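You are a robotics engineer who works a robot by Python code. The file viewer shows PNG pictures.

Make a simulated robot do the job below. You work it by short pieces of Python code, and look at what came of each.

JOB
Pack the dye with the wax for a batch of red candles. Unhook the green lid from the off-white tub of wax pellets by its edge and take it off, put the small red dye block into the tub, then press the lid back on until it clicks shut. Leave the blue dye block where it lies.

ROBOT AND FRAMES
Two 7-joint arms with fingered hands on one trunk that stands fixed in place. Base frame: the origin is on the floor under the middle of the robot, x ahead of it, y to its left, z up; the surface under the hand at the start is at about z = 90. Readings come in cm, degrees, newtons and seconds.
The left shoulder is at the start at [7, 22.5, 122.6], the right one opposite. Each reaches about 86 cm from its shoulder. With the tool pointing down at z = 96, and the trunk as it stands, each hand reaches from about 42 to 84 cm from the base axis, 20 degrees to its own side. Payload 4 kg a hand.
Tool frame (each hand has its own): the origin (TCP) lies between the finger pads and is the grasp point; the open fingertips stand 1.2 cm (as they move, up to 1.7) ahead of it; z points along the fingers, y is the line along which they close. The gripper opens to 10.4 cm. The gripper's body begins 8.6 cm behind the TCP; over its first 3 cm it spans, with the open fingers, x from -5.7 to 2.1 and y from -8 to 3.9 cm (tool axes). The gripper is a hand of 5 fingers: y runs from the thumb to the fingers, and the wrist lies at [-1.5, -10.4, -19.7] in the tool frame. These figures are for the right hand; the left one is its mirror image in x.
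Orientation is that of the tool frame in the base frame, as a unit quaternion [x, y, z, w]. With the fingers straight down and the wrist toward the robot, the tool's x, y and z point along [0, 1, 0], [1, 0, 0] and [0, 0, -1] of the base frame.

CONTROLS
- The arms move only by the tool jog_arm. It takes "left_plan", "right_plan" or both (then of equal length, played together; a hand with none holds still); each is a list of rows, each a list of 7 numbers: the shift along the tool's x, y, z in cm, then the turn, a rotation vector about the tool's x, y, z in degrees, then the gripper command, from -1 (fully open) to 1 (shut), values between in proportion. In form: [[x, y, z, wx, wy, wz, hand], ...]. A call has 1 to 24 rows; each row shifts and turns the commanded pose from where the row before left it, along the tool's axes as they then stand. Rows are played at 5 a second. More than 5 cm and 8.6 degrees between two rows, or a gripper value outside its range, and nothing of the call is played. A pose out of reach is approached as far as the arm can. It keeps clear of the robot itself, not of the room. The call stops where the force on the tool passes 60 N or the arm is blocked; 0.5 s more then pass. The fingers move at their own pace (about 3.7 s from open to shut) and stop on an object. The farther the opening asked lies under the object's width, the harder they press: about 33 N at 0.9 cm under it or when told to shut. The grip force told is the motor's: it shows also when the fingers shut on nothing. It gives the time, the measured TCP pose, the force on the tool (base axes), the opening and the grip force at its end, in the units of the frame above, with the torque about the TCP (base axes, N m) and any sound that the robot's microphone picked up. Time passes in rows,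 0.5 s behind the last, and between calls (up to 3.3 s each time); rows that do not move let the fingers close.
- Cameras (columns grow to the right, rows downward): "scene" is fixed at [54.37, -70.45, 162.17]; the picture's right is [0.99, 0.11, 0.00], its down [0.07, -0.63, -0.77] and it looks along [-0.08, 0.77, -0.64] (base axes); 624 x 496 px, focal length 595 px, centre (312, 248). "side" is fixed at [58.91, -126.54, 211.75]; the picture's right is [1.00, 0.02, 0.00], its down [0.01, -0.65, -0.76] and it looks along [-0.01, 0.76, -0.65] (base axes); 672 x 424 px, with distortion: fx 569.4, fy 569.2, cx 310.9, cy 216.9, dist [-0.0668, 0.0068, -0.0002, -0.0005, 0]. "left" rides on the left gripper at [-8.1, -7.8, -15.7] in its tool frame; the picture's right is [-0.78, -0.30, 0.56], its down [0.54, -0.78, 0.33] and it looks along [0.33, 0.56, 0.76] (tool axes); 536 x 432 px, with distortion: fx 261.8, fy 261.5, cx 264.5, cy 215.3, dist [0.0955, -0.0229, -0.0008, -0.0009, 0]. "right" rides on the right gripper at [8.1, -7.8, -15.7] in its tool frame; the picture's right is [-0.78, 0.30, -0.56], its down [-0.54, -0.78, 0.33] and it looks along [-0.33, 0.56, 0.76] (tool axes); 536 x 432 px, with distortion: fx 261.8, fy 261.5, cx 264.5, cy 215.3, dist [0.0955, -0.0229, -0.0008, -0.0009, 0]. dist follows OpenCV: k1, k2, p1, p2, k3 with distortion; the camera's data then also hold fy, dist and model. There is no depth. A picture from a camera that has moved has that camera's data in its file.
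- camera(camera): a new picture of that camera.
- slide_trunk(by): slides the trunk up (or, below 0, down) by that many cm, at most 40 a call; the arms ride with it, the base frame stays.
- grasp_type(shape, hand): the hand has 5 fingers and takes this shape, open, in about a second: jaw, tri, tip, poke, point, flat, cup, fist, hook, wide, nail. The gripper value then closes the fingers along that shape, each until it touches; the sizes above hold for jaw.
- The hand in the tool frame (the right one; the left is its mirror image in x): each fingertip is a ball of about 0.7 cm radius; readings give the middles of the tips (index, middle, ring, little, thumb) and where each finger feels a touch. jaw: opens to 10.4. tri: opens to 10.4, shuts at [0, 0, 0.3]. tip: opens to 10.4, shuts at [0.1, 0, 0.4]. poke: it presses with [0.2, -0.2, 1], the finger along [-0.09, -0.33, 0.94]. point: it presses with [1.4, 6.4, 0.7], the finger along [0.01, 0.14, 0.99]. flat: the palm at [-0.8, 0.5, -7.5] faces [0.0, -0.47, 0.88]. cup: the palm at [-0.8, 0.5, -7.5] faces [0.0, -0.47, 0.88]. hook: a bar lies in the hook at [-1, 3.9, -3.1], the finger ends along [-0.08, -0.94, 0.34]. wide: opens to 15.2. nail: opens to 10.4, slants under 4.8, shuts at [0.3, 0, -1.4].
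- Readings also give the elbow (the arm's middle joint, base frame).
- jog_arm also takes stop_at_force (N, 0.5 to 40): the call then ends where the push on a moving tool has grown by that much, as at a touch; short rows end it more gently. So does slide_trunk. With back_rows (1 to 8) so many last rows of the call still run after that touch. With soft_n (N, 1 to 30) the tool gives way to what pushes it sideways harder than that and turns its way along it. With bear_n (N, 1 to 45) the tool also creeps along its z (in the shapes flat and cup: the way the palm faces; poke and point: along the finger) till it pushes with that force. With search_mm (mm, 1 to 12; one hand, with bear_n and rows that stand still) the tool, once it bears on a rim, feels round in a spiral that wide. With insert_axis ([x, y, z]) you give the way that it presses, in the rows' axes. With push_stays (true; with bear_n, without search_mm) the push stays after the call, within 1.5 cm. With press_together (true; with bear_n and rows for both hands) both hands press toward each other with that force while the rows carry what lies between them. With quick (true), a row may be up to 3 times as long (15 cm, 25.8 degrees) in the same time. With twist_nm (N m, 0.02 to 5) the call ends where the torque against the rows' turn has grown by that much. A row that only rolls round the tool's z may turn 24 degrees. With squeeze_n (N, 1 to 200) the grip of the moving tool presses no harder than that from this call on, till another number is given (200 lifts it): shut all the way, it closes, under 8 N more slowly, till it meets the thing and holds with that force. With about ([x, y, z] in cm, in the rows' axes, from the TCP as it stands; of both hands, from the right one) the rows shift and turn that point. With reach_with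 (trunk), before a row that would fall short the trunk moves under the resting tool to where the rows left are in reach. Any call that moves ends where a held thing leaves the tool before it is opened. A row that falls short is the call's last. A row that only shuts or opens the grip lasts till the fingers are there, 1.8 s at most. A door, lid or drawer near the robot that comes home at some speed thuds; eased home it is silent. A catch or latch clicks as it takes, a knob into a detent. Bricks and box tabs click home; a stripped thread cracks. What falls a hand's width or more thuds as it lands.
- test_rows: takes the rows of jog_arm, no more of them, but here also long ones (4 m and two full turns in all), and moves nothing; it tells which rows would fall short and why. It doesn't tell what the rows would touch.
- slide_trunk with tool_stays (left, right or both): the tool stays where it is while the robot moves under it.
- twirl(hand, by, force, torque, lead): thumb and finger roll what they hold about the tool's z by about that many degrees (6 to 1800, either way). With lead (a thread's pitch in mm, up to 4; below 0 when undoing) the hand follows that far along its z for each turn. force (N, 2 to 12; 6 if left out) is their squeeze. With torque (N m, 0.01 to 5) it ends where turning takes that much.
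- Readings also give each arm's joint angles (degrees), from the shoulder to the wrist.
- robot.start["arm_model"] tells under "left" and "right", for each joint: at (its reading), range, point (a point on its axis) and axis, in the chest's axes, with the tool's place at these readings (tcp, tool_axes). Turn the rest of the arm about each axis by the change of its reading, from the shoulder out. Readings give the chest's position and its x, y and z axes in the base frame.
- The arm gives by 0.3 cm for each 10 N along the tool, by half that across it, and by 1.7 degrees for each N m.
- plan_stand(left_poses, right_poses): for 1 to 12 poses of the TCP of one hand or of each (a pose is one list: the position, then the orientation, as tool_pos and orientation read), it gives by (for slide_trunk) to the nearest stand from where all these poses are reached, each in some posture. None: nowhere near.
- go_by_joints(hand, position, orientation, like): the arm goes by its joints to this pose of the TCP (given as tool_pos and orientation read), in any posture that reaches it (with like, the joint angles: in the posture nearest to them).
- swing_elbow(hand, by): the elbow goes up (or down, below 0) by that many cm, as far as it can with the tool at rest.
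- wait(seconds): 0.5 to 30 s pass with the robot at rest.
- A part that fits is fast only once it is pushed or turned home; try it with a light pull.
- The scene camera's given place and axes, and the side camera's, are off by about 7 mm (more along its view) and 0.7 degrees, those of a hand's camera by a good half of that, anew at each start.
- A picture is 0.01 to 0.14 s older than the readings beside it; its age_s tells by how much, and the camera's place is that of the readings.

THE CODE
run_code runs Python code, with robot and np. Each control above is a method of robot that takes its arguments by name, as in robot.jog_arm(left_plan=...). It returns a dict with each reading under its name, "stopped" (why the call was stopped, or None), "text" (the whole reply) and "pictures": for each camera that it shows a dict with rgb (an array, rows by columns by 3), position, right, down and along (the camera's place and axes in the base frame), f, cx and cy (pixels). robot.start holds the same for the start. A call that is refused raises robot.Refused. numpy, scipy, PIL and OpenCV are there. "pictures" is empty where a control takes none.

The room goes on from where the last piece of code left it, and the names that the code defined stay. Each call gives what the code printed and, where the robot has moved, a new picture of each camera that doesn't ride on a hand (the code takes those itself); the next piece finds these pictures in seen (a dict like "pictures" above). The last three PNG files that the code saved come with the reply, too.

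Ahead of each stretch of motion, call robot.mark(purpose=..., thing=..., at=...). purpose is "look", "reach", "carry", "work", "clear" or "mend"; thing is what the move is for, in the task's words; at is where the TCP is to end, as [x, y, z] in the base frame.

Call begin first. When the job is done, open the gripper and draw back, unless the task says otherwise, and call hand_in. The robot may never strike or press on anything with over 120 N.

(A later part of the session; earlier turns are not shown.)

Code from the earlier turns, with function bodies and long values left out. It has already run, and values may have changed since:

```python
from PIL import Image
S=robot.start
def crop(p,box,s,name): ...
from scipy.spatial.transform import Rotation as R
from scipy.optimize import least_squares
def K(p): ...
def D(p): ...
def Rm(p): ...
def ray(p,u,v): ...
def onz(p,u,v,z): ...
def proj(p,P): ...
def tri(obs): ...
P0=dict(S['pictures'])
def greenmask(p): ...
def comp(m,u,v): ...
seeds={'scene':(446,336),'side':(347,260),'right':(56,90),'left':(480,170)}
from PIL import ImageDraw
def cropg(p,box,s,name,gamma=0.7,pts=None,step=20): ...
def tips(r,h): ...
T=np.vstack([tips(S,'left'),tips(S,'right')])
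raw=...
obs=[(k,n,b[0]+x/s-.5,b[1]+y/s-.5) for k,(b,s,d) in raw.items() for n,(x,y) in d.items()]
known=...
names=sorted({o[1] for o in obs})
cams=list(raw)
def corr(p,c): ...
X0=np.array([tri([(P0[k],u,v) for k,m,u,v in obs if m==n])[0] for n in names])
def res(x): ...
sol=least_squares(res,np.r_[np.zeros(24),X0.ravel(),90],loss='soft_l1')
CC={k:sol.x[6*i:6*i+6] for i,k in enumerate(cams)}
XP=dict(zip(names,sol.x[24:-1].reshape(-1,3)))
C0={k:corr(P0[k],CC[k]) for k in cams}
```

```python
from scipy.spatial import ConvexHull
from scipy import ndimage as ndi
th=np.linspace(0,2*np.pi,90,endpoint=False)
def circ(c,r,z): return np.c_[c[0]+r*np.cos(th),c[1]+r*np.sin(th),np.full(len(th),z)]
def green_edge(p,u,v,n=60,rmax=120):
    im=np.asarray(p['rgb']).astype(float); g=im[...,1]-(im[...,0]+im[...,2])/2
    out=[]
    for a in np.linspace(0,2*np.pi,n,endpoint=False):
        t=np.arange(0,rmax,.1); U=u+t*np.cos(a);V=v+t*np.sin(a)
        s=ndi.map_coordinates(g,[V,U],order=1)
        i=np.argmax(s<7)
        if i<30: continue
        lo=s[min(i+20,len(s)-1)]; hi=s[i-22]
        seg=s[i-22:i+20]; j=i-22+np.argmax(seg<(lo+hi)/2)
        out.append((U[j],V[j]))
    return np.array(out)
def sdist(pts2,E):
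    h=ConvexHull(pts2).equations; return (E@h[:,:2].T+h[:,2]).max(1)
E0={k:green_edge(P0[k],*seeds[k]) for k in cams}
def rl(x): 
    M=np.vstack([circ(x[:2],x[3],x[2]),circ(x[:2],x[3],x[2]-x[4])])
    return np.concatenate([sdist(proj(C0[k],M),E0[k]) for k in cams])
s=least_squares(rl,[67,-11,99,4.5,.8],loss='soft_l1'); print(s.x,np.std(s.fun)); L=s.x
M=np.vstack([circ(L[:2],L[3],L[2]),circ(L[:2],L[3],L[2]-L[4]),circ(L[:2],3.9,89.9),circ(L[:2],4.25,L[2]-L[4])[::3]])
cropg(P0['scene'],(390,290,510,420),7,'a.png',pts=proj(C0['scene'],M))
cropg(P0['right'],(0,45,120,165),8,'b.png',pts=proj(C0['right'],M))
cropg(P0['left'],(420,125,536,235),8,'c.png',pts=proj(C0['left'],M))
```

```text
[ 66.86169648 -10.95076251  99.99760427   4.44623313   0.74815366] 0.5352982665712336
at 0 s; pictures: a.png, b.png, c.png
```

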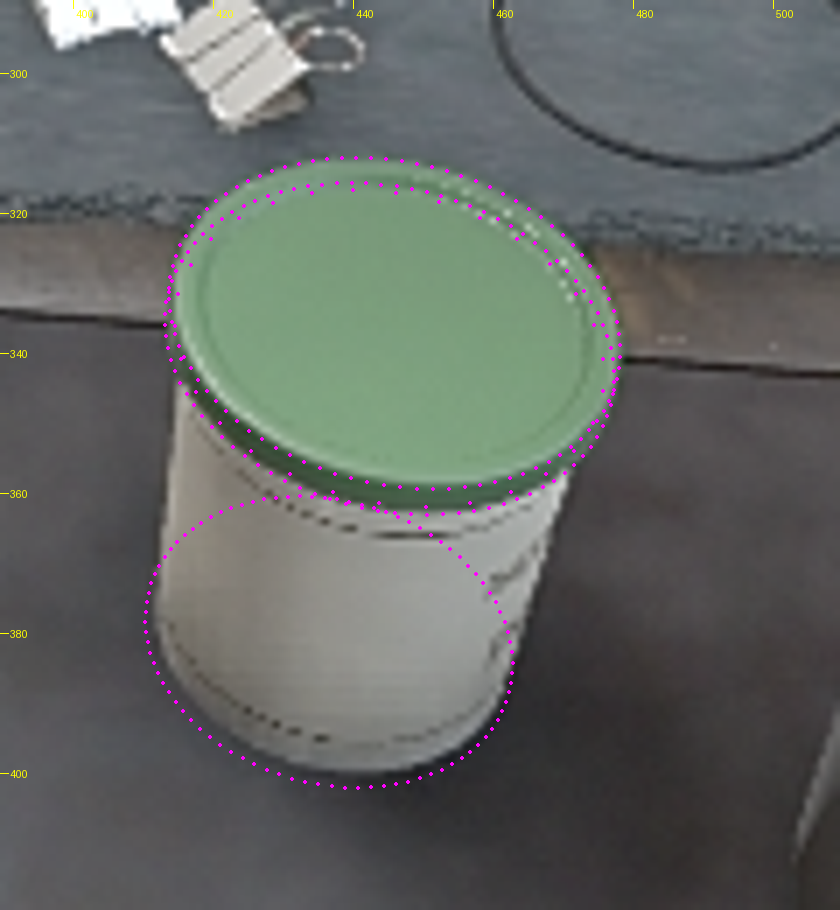

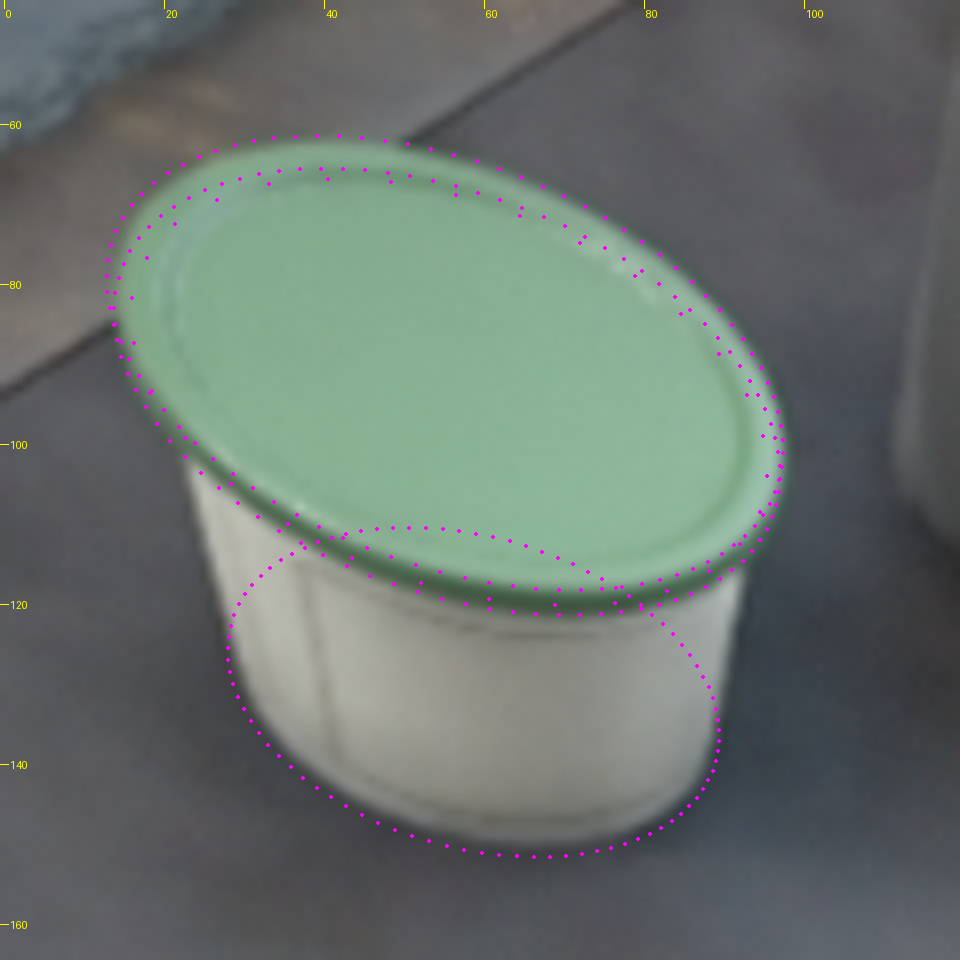

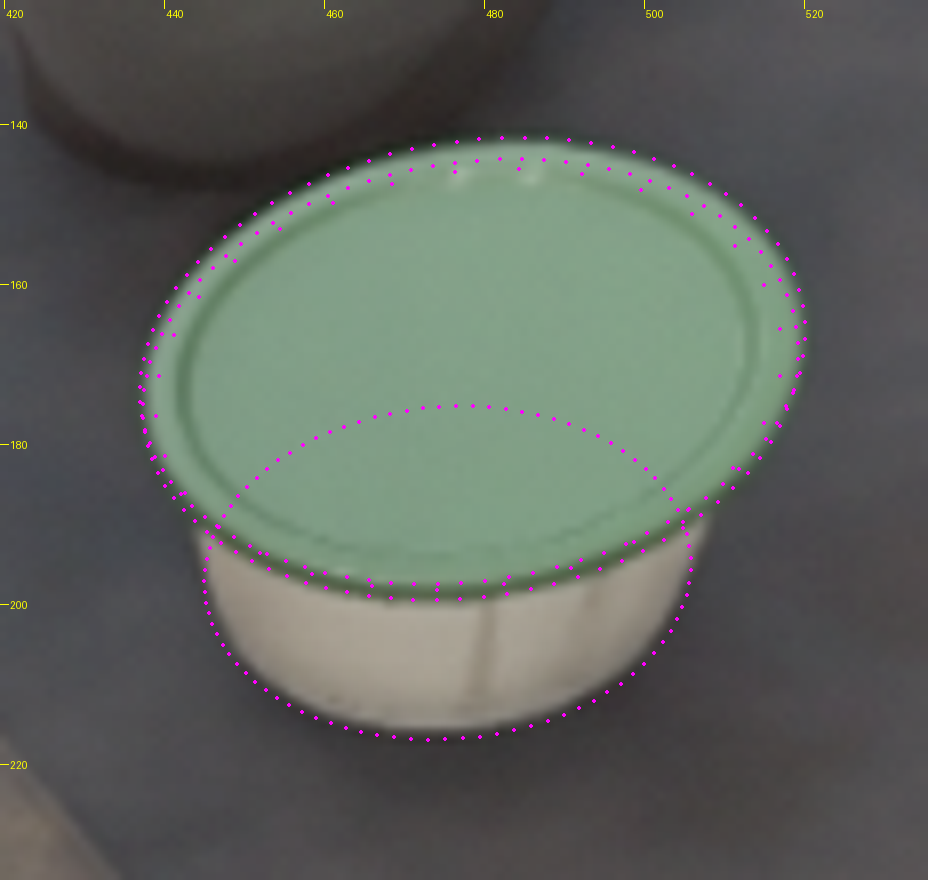

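```python
last={'r':S}
def pose(h,r=None):
    r=r or last['r']; return np.array(r[h+'_tool_pos'],float),R.from_quat(r[h+'_orientation'])
def Rdown(yaw):
    a=np.radians(yaw); y=np.array([np.cos(a),np.sin(a),0]); z=np.array([0,0,-1.]); return R.from_matrix(np.c_[np.cross(y,z),y,z])
def Rside(yaw,pitch):
    a,b=np.radians([yaw,pitch]); z=np.array([np.cos(a)*np.cos(b),np.sin(a)*np.cos(b),-np.sin(b)]); y=np.array([np.sin(a),-np.cos(a),0]); return R.from_matrix(np.c_[np.cross(y,z),y,z])
def gw(w): return float(np.clip(1-2*w/10.4,-1,1))
def bez(Ps,t):
    Ps=[np.array(p,float) for p in Ps]
    while len(Ps)>1: Ps=[(1-t)*a+t*b for a,b in zip(Ps[:-1],Ps[1:])]
    return Ps[0]
def path(p0,R0,p1,R1,n,g0,g1=None,via=(),rot_end=1.0):
    g1=g0 if g1 is None else g1
    rv=(R0.inv()*R1).as_rotvec(); rows=[]; pp,Rp=np.array(p0,float),R0
    ease=lambda t: 0.35*t+0.65*(t*t*(3-2*t))
    for i in range(1,n+1):
        s=ease(i/n); p=bez([p0,*via,p1],s); Rn=R0*R.from_rotvec(rv*ease(min(1,i/n/rot_end)))
        rows.append([*map(float,Rp.inv().apply(p-pp)),*map(float,np.degrees((Rp.inv()*Rn).as_rotvec())),float(g0+(g1-g0)*min(1,1.3*i/n))]); pp,Rp=p,Rn
    return rows
def mx(rows):
    a=np.array(rows); return np.linalg.norm(a[:,:3],axis=1).max().round(2),np.linalg.norm(a[:,3:6],axis=1).max().round(2)
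def jog(**k):
    r=robot.jog_arm(**k); last['r']=r; print(r['text']); return r
print('pitcher',onz(C0['scene'],524,352,103.4),onz(C0['scene'],610,368,103.4),onz(C0['scene'],504,415,90))
TC=np.array([66.86,-10.95])
RR=Rside(60,20); RL=Rdown(-45)
gR=np.array([*TC,94.8]); preR=gR-9*np.array([.5,.866,0])+[0,0,2.5]
gL=np.array([*TC,100.1])-RL.apply([.5,0,0]); preL=gL+[0,0,7]
rowsR=path(*pose('right'),preR,RR,16,-1,via=[preR+[-5,-8,5]])
rowsL=path(*pose('left'),preL,RL,16,-1,via=[preL+[-1,2,10]])
print(mx(rowsR),mx(rowsL))
print(robot.test_rows(left_plan=rowsL+path(preL,RL,gL,RL,4,-1),right_plan=rowsR+path(preR,RR,gR,RR,4,-1))['text'])
```

```text
pitcher [ 75.98318747 -16.13918908 103.4       ] [ 86.21467506 -17.68942568 103.4       ] [ 76.0912566  -16.20820051  90.        ]
(np.float64(3.28), np.float64(6.22)) (np.float64(3.08), np.float64(3.71))
every row is in reach
left fingertips at the last pose, as now bent (base frame): [[70.2, -16.0, 99.7], [71.4, -14.8, 99.6], [72.7, -13.7, 100.0], [73.6, -12.4, 101.9], [62.3, -7.3, 99.8]]
right fingertips at the last pose, as now bent (base frame): [[72.1, -13.4, 95.2], [72.0, -13.9, 93.6], [71.5, -14.7, 92.1], [70.2, -16.6, 91.4], [61.9, -7.8, 94.7]]
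at 0 s; pictures: scene, side
```

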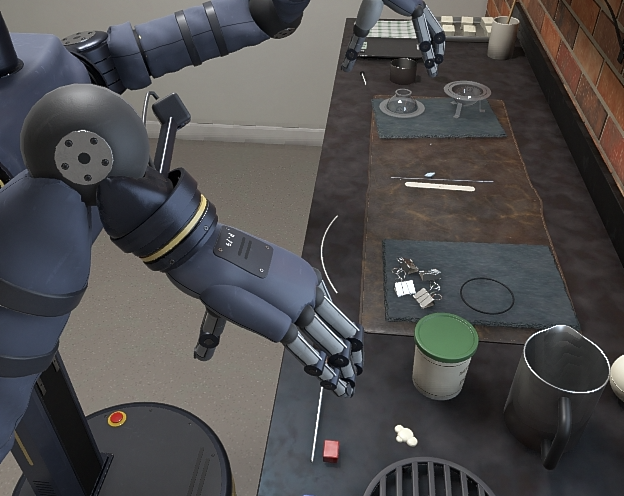

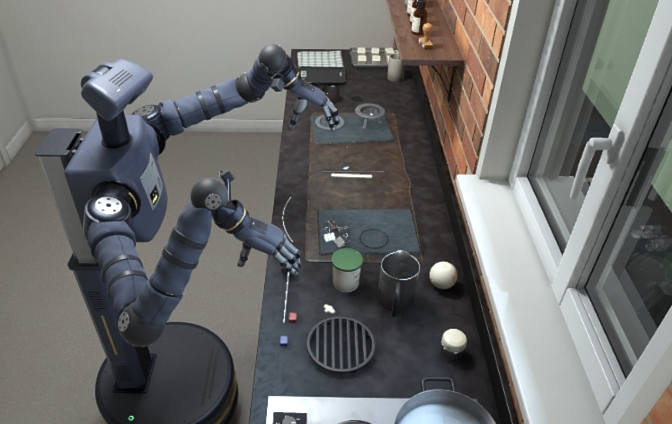

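```python
gR=np.array([*TC,95.1])
robot.mark(purpose='reach',thing='tub of wax pellets and its green lid',at=[float(v) for v in preR])
r=jog(left_plan=rowsL,right_plan=rowsR)
def cam(k): return robot.camera(camera=k)['pictures'][k]
P1={k:cam(k) for k in('left','right')}
def lidM(L): return np.vstack([circ(L[:2],L[3],L[2]),circ(L[:2],L[3],L[2]-L[4])])
for k,n in(('left','a.png'),('right','b.png')):
    cropg(P1[k],(0,0,536,432),2,n,pts=proj(corr(P1[k],CC[k]),np.vstack([lidM(L),tips(r,k)])),step=40)
```

```text
time_s: 3.7
left_tool_pos: [66.56, -11.43, 107.03]
left_orientation: [0.924, 0.383, -0.001, 0.0]
left_force: [0.3, 1.0, 0.5]
left_torque: [0.06, -0.01, -0.01]
left_width: 10.37
left_gripper_force: 0.0
left_shape: jaw
left_fingertips: [[-0.65, 5.84, 0.31], [1.1, 5.98, 0.4], [2.84, 5.99, 0.05], [4.33, 5.73, -1.88], [-0.05, -5.91, 0.16]]
left_joint angles: [84.7, -1.9, -69.1, 52.7, 68.5, -66.5, 7.0]
left_elbow: [39.82, 19.83, 120.01]
right_tool_pos: [62.16, -18.71, 97.27]
right_orientation: [0.71, 0.411, 0.495, -0.286]
right_force: [-0.9, 0.3, -0.2]
right_torque: [0.0, 0.01, 0.0]
right_width: 10.35
right_gripper_force: 0.1
right_shape: jaw
right_fingertips: [[0.61, 5.84, 0.31], [-1.05, 5.82, 0.39], [-2.83, 5.91, -0.02], [-4.26, 5.7, -1.86], [0.08, -5.94, 0.19]]
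right_joint angles: [12.7, 32.7, -15.3, 104.4, 36.1, -32.0, 77.4]
right_elbow: [15.45, -39.72, 95.57]
left joints allow a turn about the tool's z of: [30.0, -70.0]
right joints allow a turn about the tool's z of: [140.0, -340.0]
trunk travel left (down, up): [-72.1, 21.9]
chest position: [-0.02, -0.04, 122.55]
chest axes: [[1.0, 0.0, -0.0003], [0.0, 1.0, 0.0001], [0.0003, -0.0001, 1.0]]
at 4 s; pictures: scene, side, a.png, b.png
```

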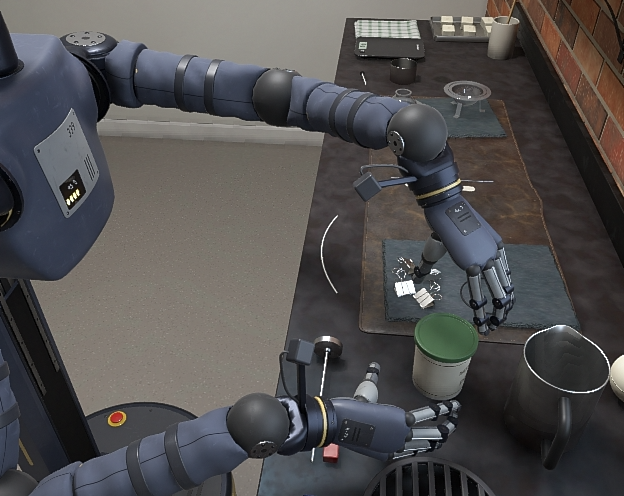

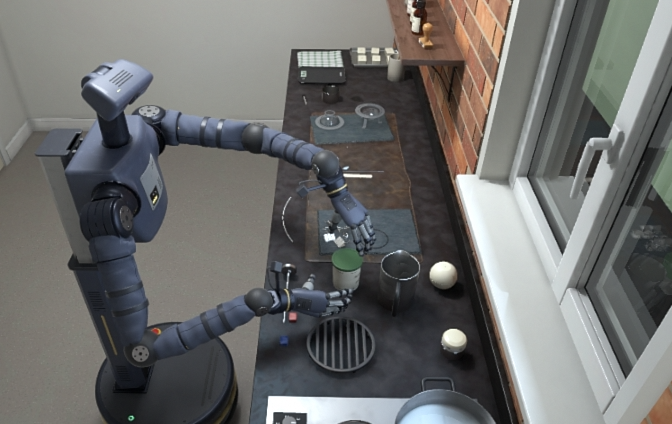

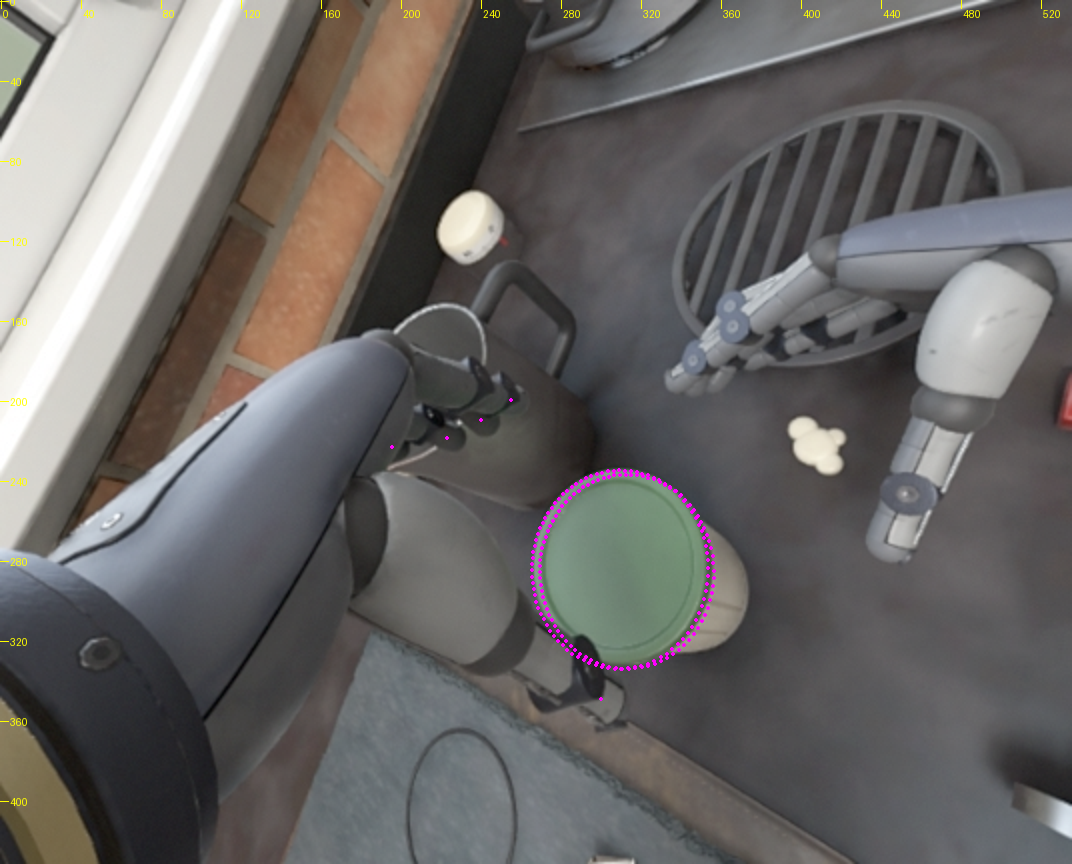

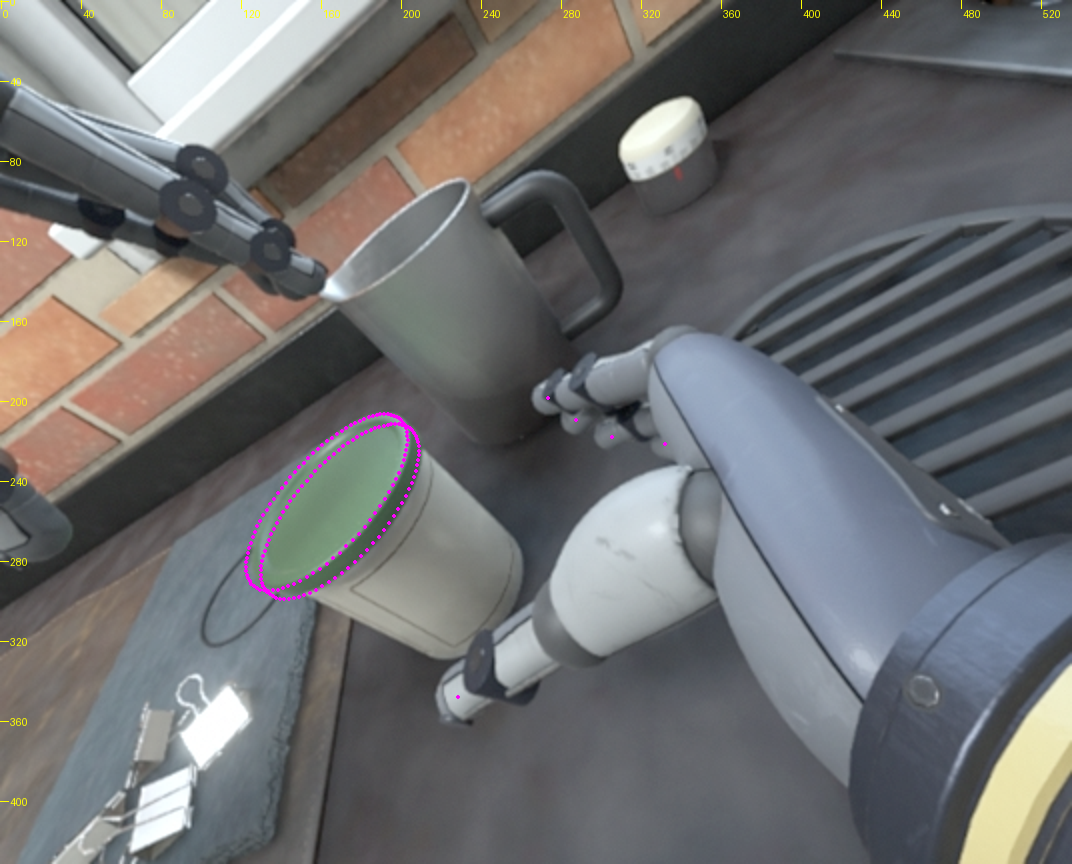

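```python
r1=r
T1=np.vstack([tips(r1,'left'),tips(r1,'right')])
C1={k:corr(P1[k],CC[k]) for k in P1}
E1={'left':green_edge(P1['left'],311,284),'right':green_edge(P1['right'],165,252)}
print({k:(len(E1[k]),np.round(sdist(proj(C1[k],lidM(L)),E1[k]),1)) for k in E1})
cropg(P1['left'],(230,170,470,380),4.5,'a.png',pts=np.vstack([proj(C1['left'],T1),E1['left']]))
cropg(P1['right'],(100,110,320,380),4.5,'b.png',pts=np.vstack([proj(C1['right'],T1),E1['right']]))
```

```text
{'left': (60, array([ -1.1,  -1.3,  -1.1,  -1.1,  -1.2,  -1.3,  -1.6,  -1.5,  -1.3,
        -1.9,  -2. ,  -2.1,  -2.4,  -2.4,  -2.2,  -1.9,  -1.9,  -2.1,
        -6.7, -10.1, -10.5,  -6.2,  -5.3,  -4.3,  -2.3,  -0.8,  -1. ,
        -0.6,  -0.5,  -0.6,  -0.4,  -0.5,  -0.1,   0. ,   0.3,   0.2,
         0.4,   0.6,   0.6,   0.3,   0.7,   0.9,   1. ,   1. ,   1. ,
         1. ,   0.9,   0.8,   0.7,   0.8,   0.7,   0.4,  -0.1,  -0.4,
        -0.4,  -0.8,  -0.8,  -1. ,  -1.1,  -1. ])), 'right': (60, array([ 1.2,  1.2,  1.3,  1.1,  1. ,  1.1,  0.8,  0.9,  1.3,  0.9,  0.6,
        1. ,  0.6,  0.8,  0.6,  0.1,  0.1,  0. , -0.7, -1. , -2.4, -2.8,
       -2.8, -3. , -2. , -1.3, -0.7, -0.4, -0.1, -0. ,  0.1,  0. , -0. ,
        0.1,  0.5,  0.4,  0.2,  0.1,  0.4,  0.5,  0.4,  0.5,  0.5,  0.7,
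        0.6,  0.7,  0.7,  0.7,  0.8,  0.7,  0.5,  1. ,  1.3,  1.3,  1.8,
        2.2,  1.5,  1.3,  1.4,  1.2]))}
at 4 s; pictures: a.png, b.png
```

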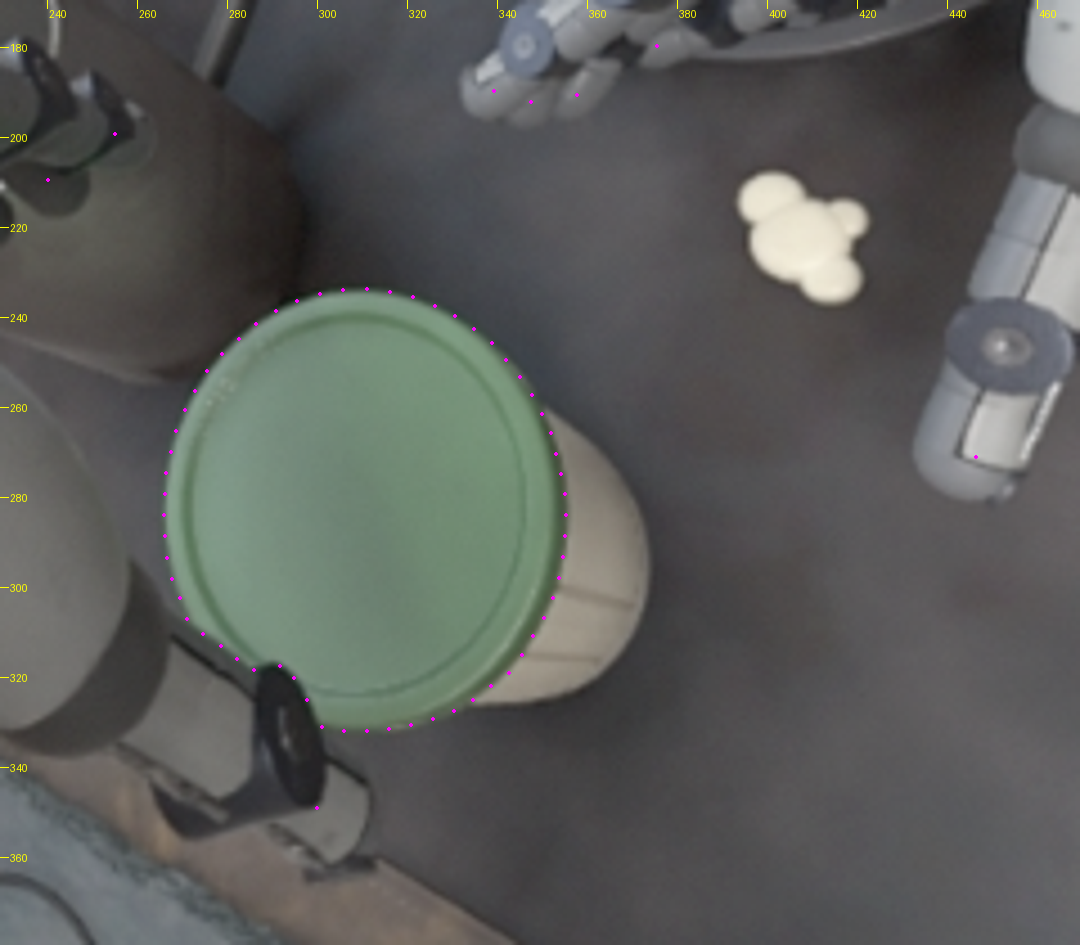

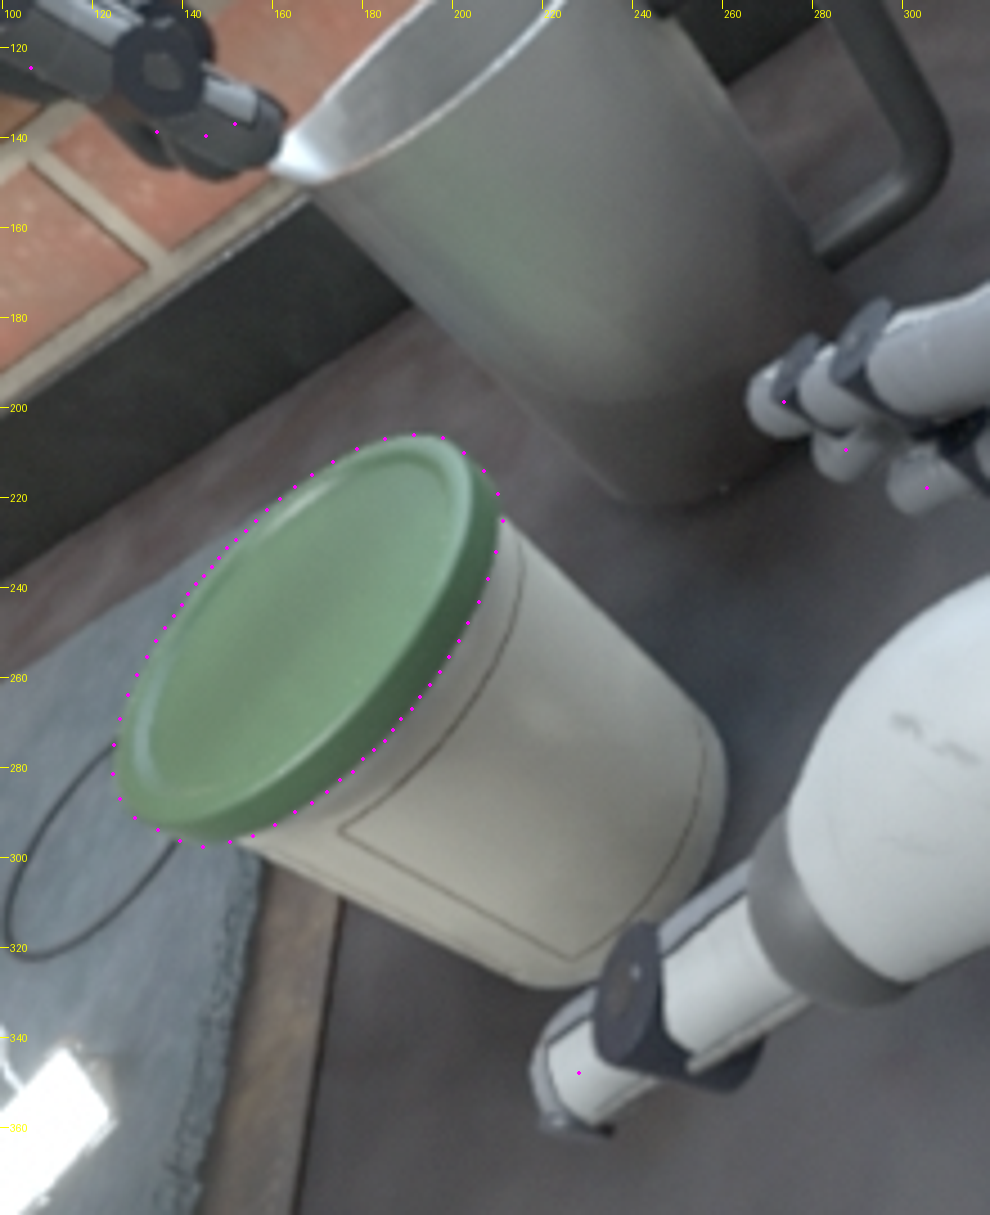

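```python
zl=lambda x,y:(230+x/4.5-.5,170+y/4.5-.5); zr=lambda x,y:(100+x/4.5-.5,110+y/4.5-.5)
obs1=[('left','blob',*zl(799,239)),('left','lobe',*zl(772,199)),('left','lobe2',*zl(832,278))]
known1=[('left',T1[5],*zl(489,90)),('left',T1[9],*zl(966,450)),('left',T1[0],*zl(120,135)),('left',T1[1],*zl(52,180)),('right',T1[0],*zr(238,128)),('right',T1[5],*zr(783,402)),('right',T1[9],*zr(582,1072)),('right',T1[6],*zr(845,450))]
E1['left']=np.delete(E1['left'],range(17,25),0)
def lidS(x): return np.vstack([circ(x[:2],x[3]-.12,x[2]),circ(x[:2],x[3],x[2]-.12),circ(x[:2],x[3],x[2]-x[4])])
def res2(x):
    y=x[:-5]; Lx=x[-5:]; r=list(res(y)); X=y[24:-1].reshape(-1,3)
    Ca={k:corr(P0[k],y[6*i:6*i+6]) for i,k in enumerate(cams)}
    Cb={k:corr(P1[k],y[6*cams.index(k):6*cams.index(k)+6]) for k in P1}
    for k,n,u,v in obs1: r+=list((proj(Cb[k],X[names.index(n)])[0]-[u,v])/0.8)
    for k,Pk,u,v in known1: r+=list((proj(Cb[k],Pk)[0]-[u,v])/1.3)
    M=lidS(Lx)
    for k in cams: r+=list((sdist(proj(Ca[k],M),E0[k])-.3)/2)
    for k in P1: r+=list((sdist(proj(Cb[k],M),E1[k])-.3)/2)
    return np.array(r)
s2=least_squares(res2,np.r_[sol.x,L],loss='soft_l1')
L=s2.x[-5:]; CC={k:s2.x[6*i:6*i+6] for i,k in enumerate(cams)}; XP=dict(zip(names,s2.x[24:-6].reshape(-1,3)))
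print(L,s2.x[-6],{k:np.round(v,2) for k,v in CC.items()},XP['red'],XP['blue'],XP['rod'])
C0={k:corr(P0[k],CC[k]) for k in cams};C1={k:corr(P1[k],CC[k]) for k in P1}
# tub outline
Et={'right':np.array([zr(*q) for q in[(505,515),(600,609),(700,707),(727,775),(715,830),(540,989),(490,975),(400,928),(250,845)]]),'left':np.array([zl(*q) for q in[(552,412),(600,450),(640,510),(651,570),(630,640),(570,692),(480,706)]])}
def tubS(x): return np.vstack([circ(L[:2],x[0],L[2]-.5),circ(L[:2],x[1],x[2])])
s3=least_squares(lambda x:np.concatenate([sdist(proj(C1[k],tubS(x)),Et[k]) for k in Et]),[4.1,3.8,90]);print(s3.x,np.round(s3.fun,1))
```

```text
[ 66.87001077 -11.04533777 100.11032741   4.40074632   0.88700164] 89.83883963098249 {'scene': array([ 0.26, -0.4 ,  0.65, -0.36,  0.2 , -0.15]), 'side': array([ 0.16, -0.22, -0.31, -0.2 ,  0.09,  0.17]), 'left': array([ 0.03,  0.08, -0.4 , -0.01,  0.36, -0.12]), 'right': array([-0.02,  0.09, -0.4 ,  0.29, -0.37, -0.28])} [ 52.01793205 -24.85468257  91.06640569] [ 50.01034098 -32.94329088  91.1397006 ] [ 49.61068773 -26.47747464  90.12089143]
[ 4.02512629  3.80609905 90.38458132] [ 1.   0.5  0.1  0.6 -0.2 -0.4  0.4  0.2 -1.2 -0.1 -0.2 -0.1  0.1 -0.2
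 -0.5  0.2]
at 4 s; pictures: none, as the robot has not moved
```

```python
TC=L[:2].copy()
gR=np.array([*TC,95.1])+0.15*np.array([.5,.866,0])
robot.mark(purpose='reach',thing='tub of wax pellets',at=[float(v) for v in gR])
rows=path(*pose('right'),gR,RR,8,-1,via=[gR-4*np.array([.5,.866,0])+[0,0,.3]])
r=jog(right_plan=rows+[[0,0,0,0,0,0,gw(6.0)]]*3,squeeze_n=30)
P2={k:cam(k) for k in('left','right')}
def show2(P,extra=None):
    for k,n,b in(('left','a.png',(130,110,500,432)),('right','b.png',(60,90,420,432))):
        cropg(P[k],b,3,n,pts=None if extra is None else proj(corr(P[k],CC[k]),extra))
show2(P2,lidS(L)[::3])
```

```text
time_s: 7.1
left_tool_pos: [66.54, -11.43, 107.06]
left_orientation: [0.924, 0.383, -0.001, -0.001]
left_force: [-0.4, -0.4, 0.5]
left_mean force: [0.39, -0.27, 0.51]
left_torque: [0.01, 0.0, -0.02]
left_width: 10.37
left_gripper_force: 0.0
left_shape: jaw
left_fingertips: [[-0.65, 5.84, 0.31], [1.1, 5.98, 0.4], [2.84, 5.99, 0.05], [4.33, 5.73, -1.88], [-0.05, -5.91, 0.16]]
left_joint angles: [84.6, -1.8, -69.2, 52.8, 68.4, -66.4, 7.1]
left_elbow: [39.52, 19.63, 120.4]
right_tool_pos: [67.31, -10.74, 95.01]
right_orientation: [0.708, 0.41, 0.497, -0.289]
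right_force: [-0.8, 0.1, -0.1]
right_mean force: [-0.18, 0.16, 0.22]
right_torque: [-0.01, 0.0, 0.0]
right_width: 6.77
right_gripper_force: 29.9
right_shape: jaw
right_fingertips: [[0.5, 4.37, 0.37], [-1.08, 4.25, 0.38], [-2.81, 4.32, -0.06], [-4.2, 4.05, -1.3], [0.07, -4.08, 0.33]]
right_touch: [[0.55, 3.86, 0.41], [-1.09, 3.88, 0.33], [-2.75, 3.87, 0.14], -, [0.06, -3.68, 0.01]]
right_joint angles: [20.9, 18.3, -20.4, 92.1, 25.7, -31.1, 76.6]
right_elbow: [19.87, -32.2, 93.8]
right joints allow a turn about the tool's z of: [170.0, -130.0]
trunk travel left (down, up): [-72.1, 21.9]
chest position: [-0.04, -0.05, 122.69]
chest axes: [[1.0, 0.0, -0.0002], [0.0, 1.0, 0.0001], [0.0002, -0.0001, 1.0]]
at 7 s; pictures: scene, side, a.png, b.png
```

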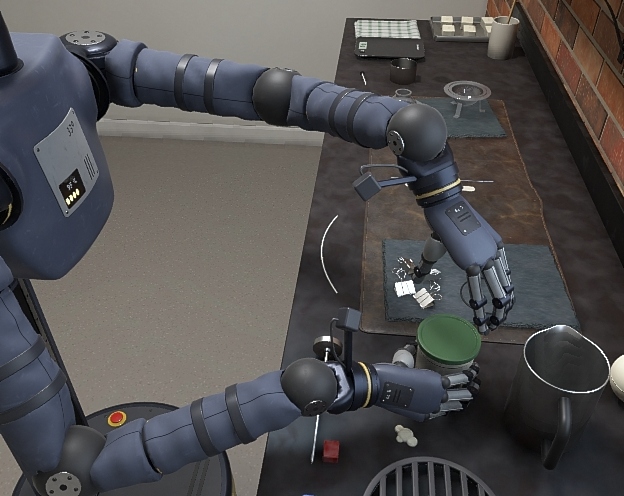

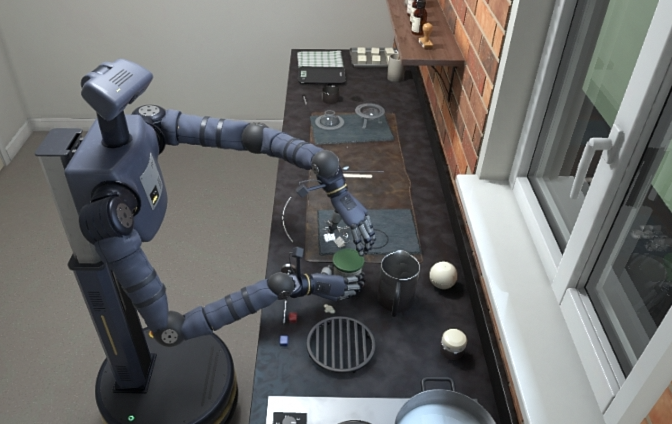

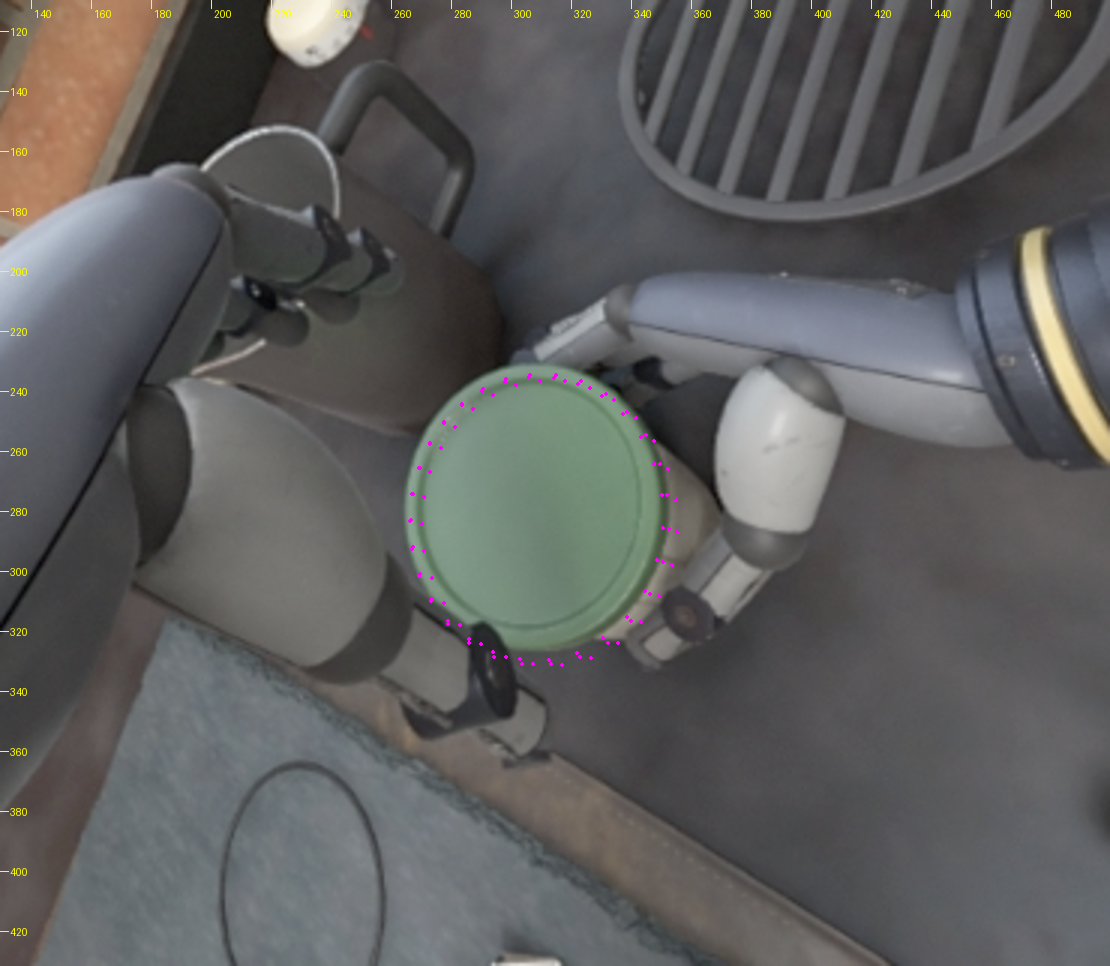

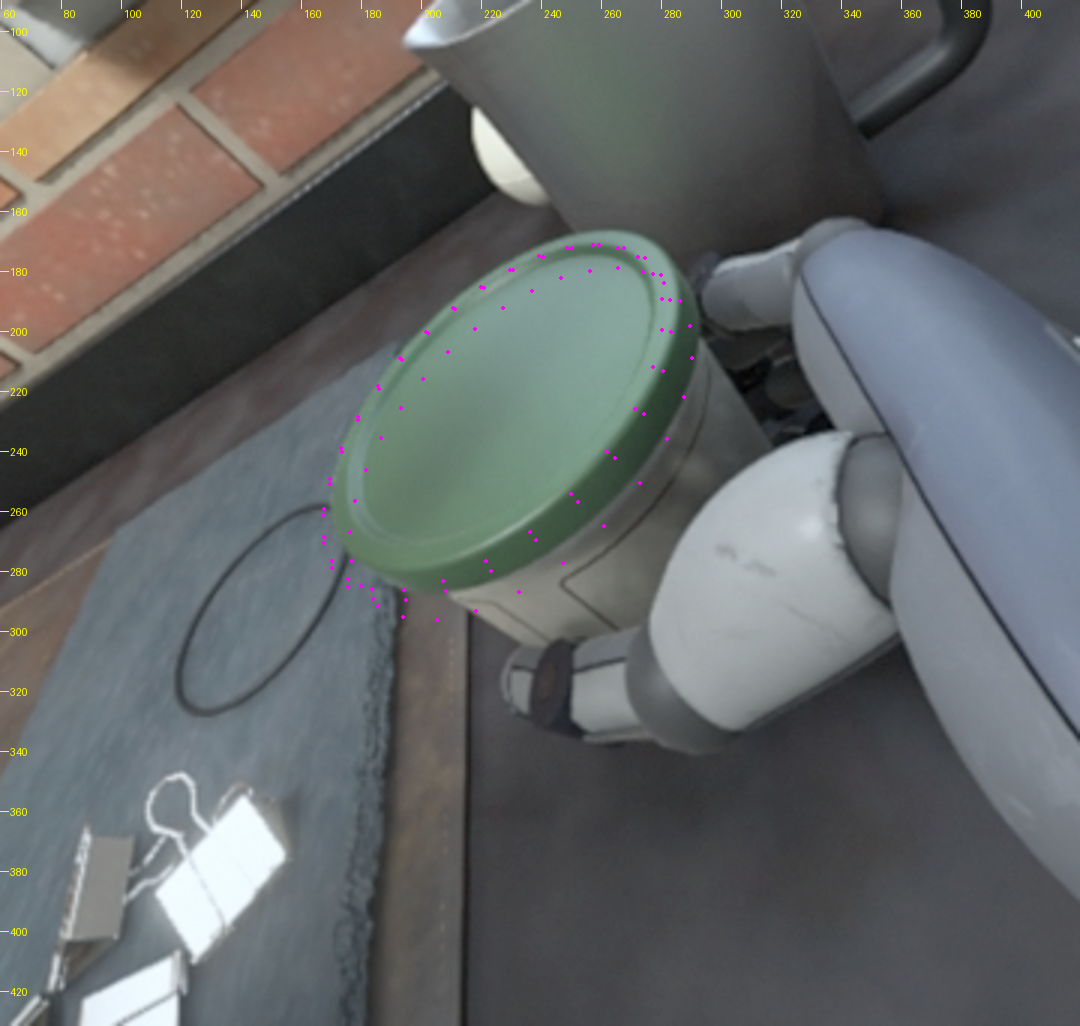

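```python
Lr,Lh=L[3],L[4]
M0=lidS(np.array([0,0,0,Lr,Lh]))
def lidP(x): return R.from_rotvec(np.radians([x[3],x[4],0])).apply(M0)+x[:3]
def fitlid(P,x0,tiltsig=3,verbose=True):
    C={k:corr(P[k],CC[k]) for k in P}
    E={k:green_edge(P[k],*proj(C[k],x0[:3])[0],n=90) for k in P}
    x=np.array(x0,float)
    for thr in(14,3,2):
        Ek={k:E[k][np.abs(sdist(proj(C[k],lidP(x)),E[k]))<thr] for k in E}
        s=least_squares(lambda x:np.r_[np.concatenate([sdist(proj(C[k],lidP(x)),Ek[k])-.3 for k in Ek]),(x[3:]-x0[3:])/tiltsig],x,loss='cauchy'); x=s.x
    if verbose: print(np.round(x,2),{k:len(Ek[k]) for k in Ek},np.std(s.fun).round(2))
    return x
P2['scene']=seen['scene']
x2=fitlid(P2,np.r_[L[:3],0,0])
x1=fitlid({**P1,'scene':P0['scene']},np.r_[L[:3],0,0])
x2b=fitlid(P2,np.r_[L[:3],0,0],tiltsig=.01)
r2=r
```

```text
[ 67.23 -11.32 100.18   0.2    0.83] {'left': 87, 'right': 90, 'scene': 90} 0.39
[ 6.6880e+01 -1.1040e+01  1.0011e+02 -1.0000e-01 -7.0000e-02] {'left': 82, 'right': 90, 'scene': 90} 0.31
[ 67.24 -11.31 100.16  -0.     0.  ] {'left': 87, 'right': 90, 'scene': 90} 0.45
at 7 s; pictures: none, as the robot has not moved
```

```python
gL=np.array([x2[0],x2[1],99.95])-RL.apply([.45,.1,0])
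robot.mark(purpose='reach',thing='edge of the green lid',at=[float(v) for v in gL])
r=jog(left_plan=path(*pose('left'),gL,RL,7,-1,via=[gL+[0,0,3.5]]),stop_at_force=6)
print(gL,tips(r,'left'))
P3={k:cam(k) for k in('left','right')}
show2(P3,np.vstack([lidP(x2)[::3],tips(r,'left')]))
```

```text
time_s: 10.4
left_tool_pos: [66.78, -11.69, 99.88]
left_orientation: [0.924, 0.382, -0.002, 0.0]
left_force: [0.0, -0.8, -0.3]
left_torque: [0.01, -0.02, 0.0]
left_width: 10.37
left_gripper_force: 0.1
left_shape: jaw
left_fingertips: [[-0.65, 5.84, 0.31], [1.1, 5.98, 0.4], [2.84, 5.99, 0.05], [4.33, 5.73, -1.88], [-0.05, -5.91, 0.16]]
left_joint angles: [80.2, -1.6, -75.5, 51.5, 68.9, -58.4, 7.1]
left_elbow: [39.27, 19.72, 117.51]
right_tool_pos: [67.31, -10.77, 94.98]
right_orientation: [0.708, 0.41, 0.497, -0.288]
right_force: [0.4, 0.4, -0.6]
right_torque: [-0.04, -0.03, -0.07]
right_width: 6.78
right_gripper_force: 28.4
right_shape: jaw
right_fingertips: [[0.5, 4.37, 0.37], [-1.16, 4.39, 0.32], [-2.7, 4.41, 0.02], [-4.2, 4.05, -1.3], [-0.02, -4.21, 0.31]]
right_touch: [[0.57, 3.89, 0.48], [-1.08, 3.91, 0.35], [-2.71, 3.88, 0.22], -, [0.01, -3.68, 0.06]]
right_joint angles: [20.9, 18.3, -20.4, 92.2, 25.7, -31.3, 76.6]
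right_elbow: [19.71, -32.25, 93.82]
left joints allow a turn about the tool's z of: [30.0, -70.0]
trunk travel left (down, up): [-72.1, 21.9]
chest position: [0.05, 0.07, 122.63]
chest axes: [[1.0, 0.0, -0.0002], [0.0, 1.0, 0.0001], [0.0002, -0.0001, 1.0]]
[ 66.8371139  -11.56973183  99.95      ] [[ 70.44250338 -16.28457111  99.56347943]
 [ 71.78013172 -15.14808407  99.46679625]
 [ 73.02050735 -13.92593744  99.81034522]
 [ 73.89905084 -12.68673439 101.7352185 ]
 [ 62.57068852  -7.54088418  99.72921929]]
at 10 s; pictures: scene, side, a.png, b.png
```

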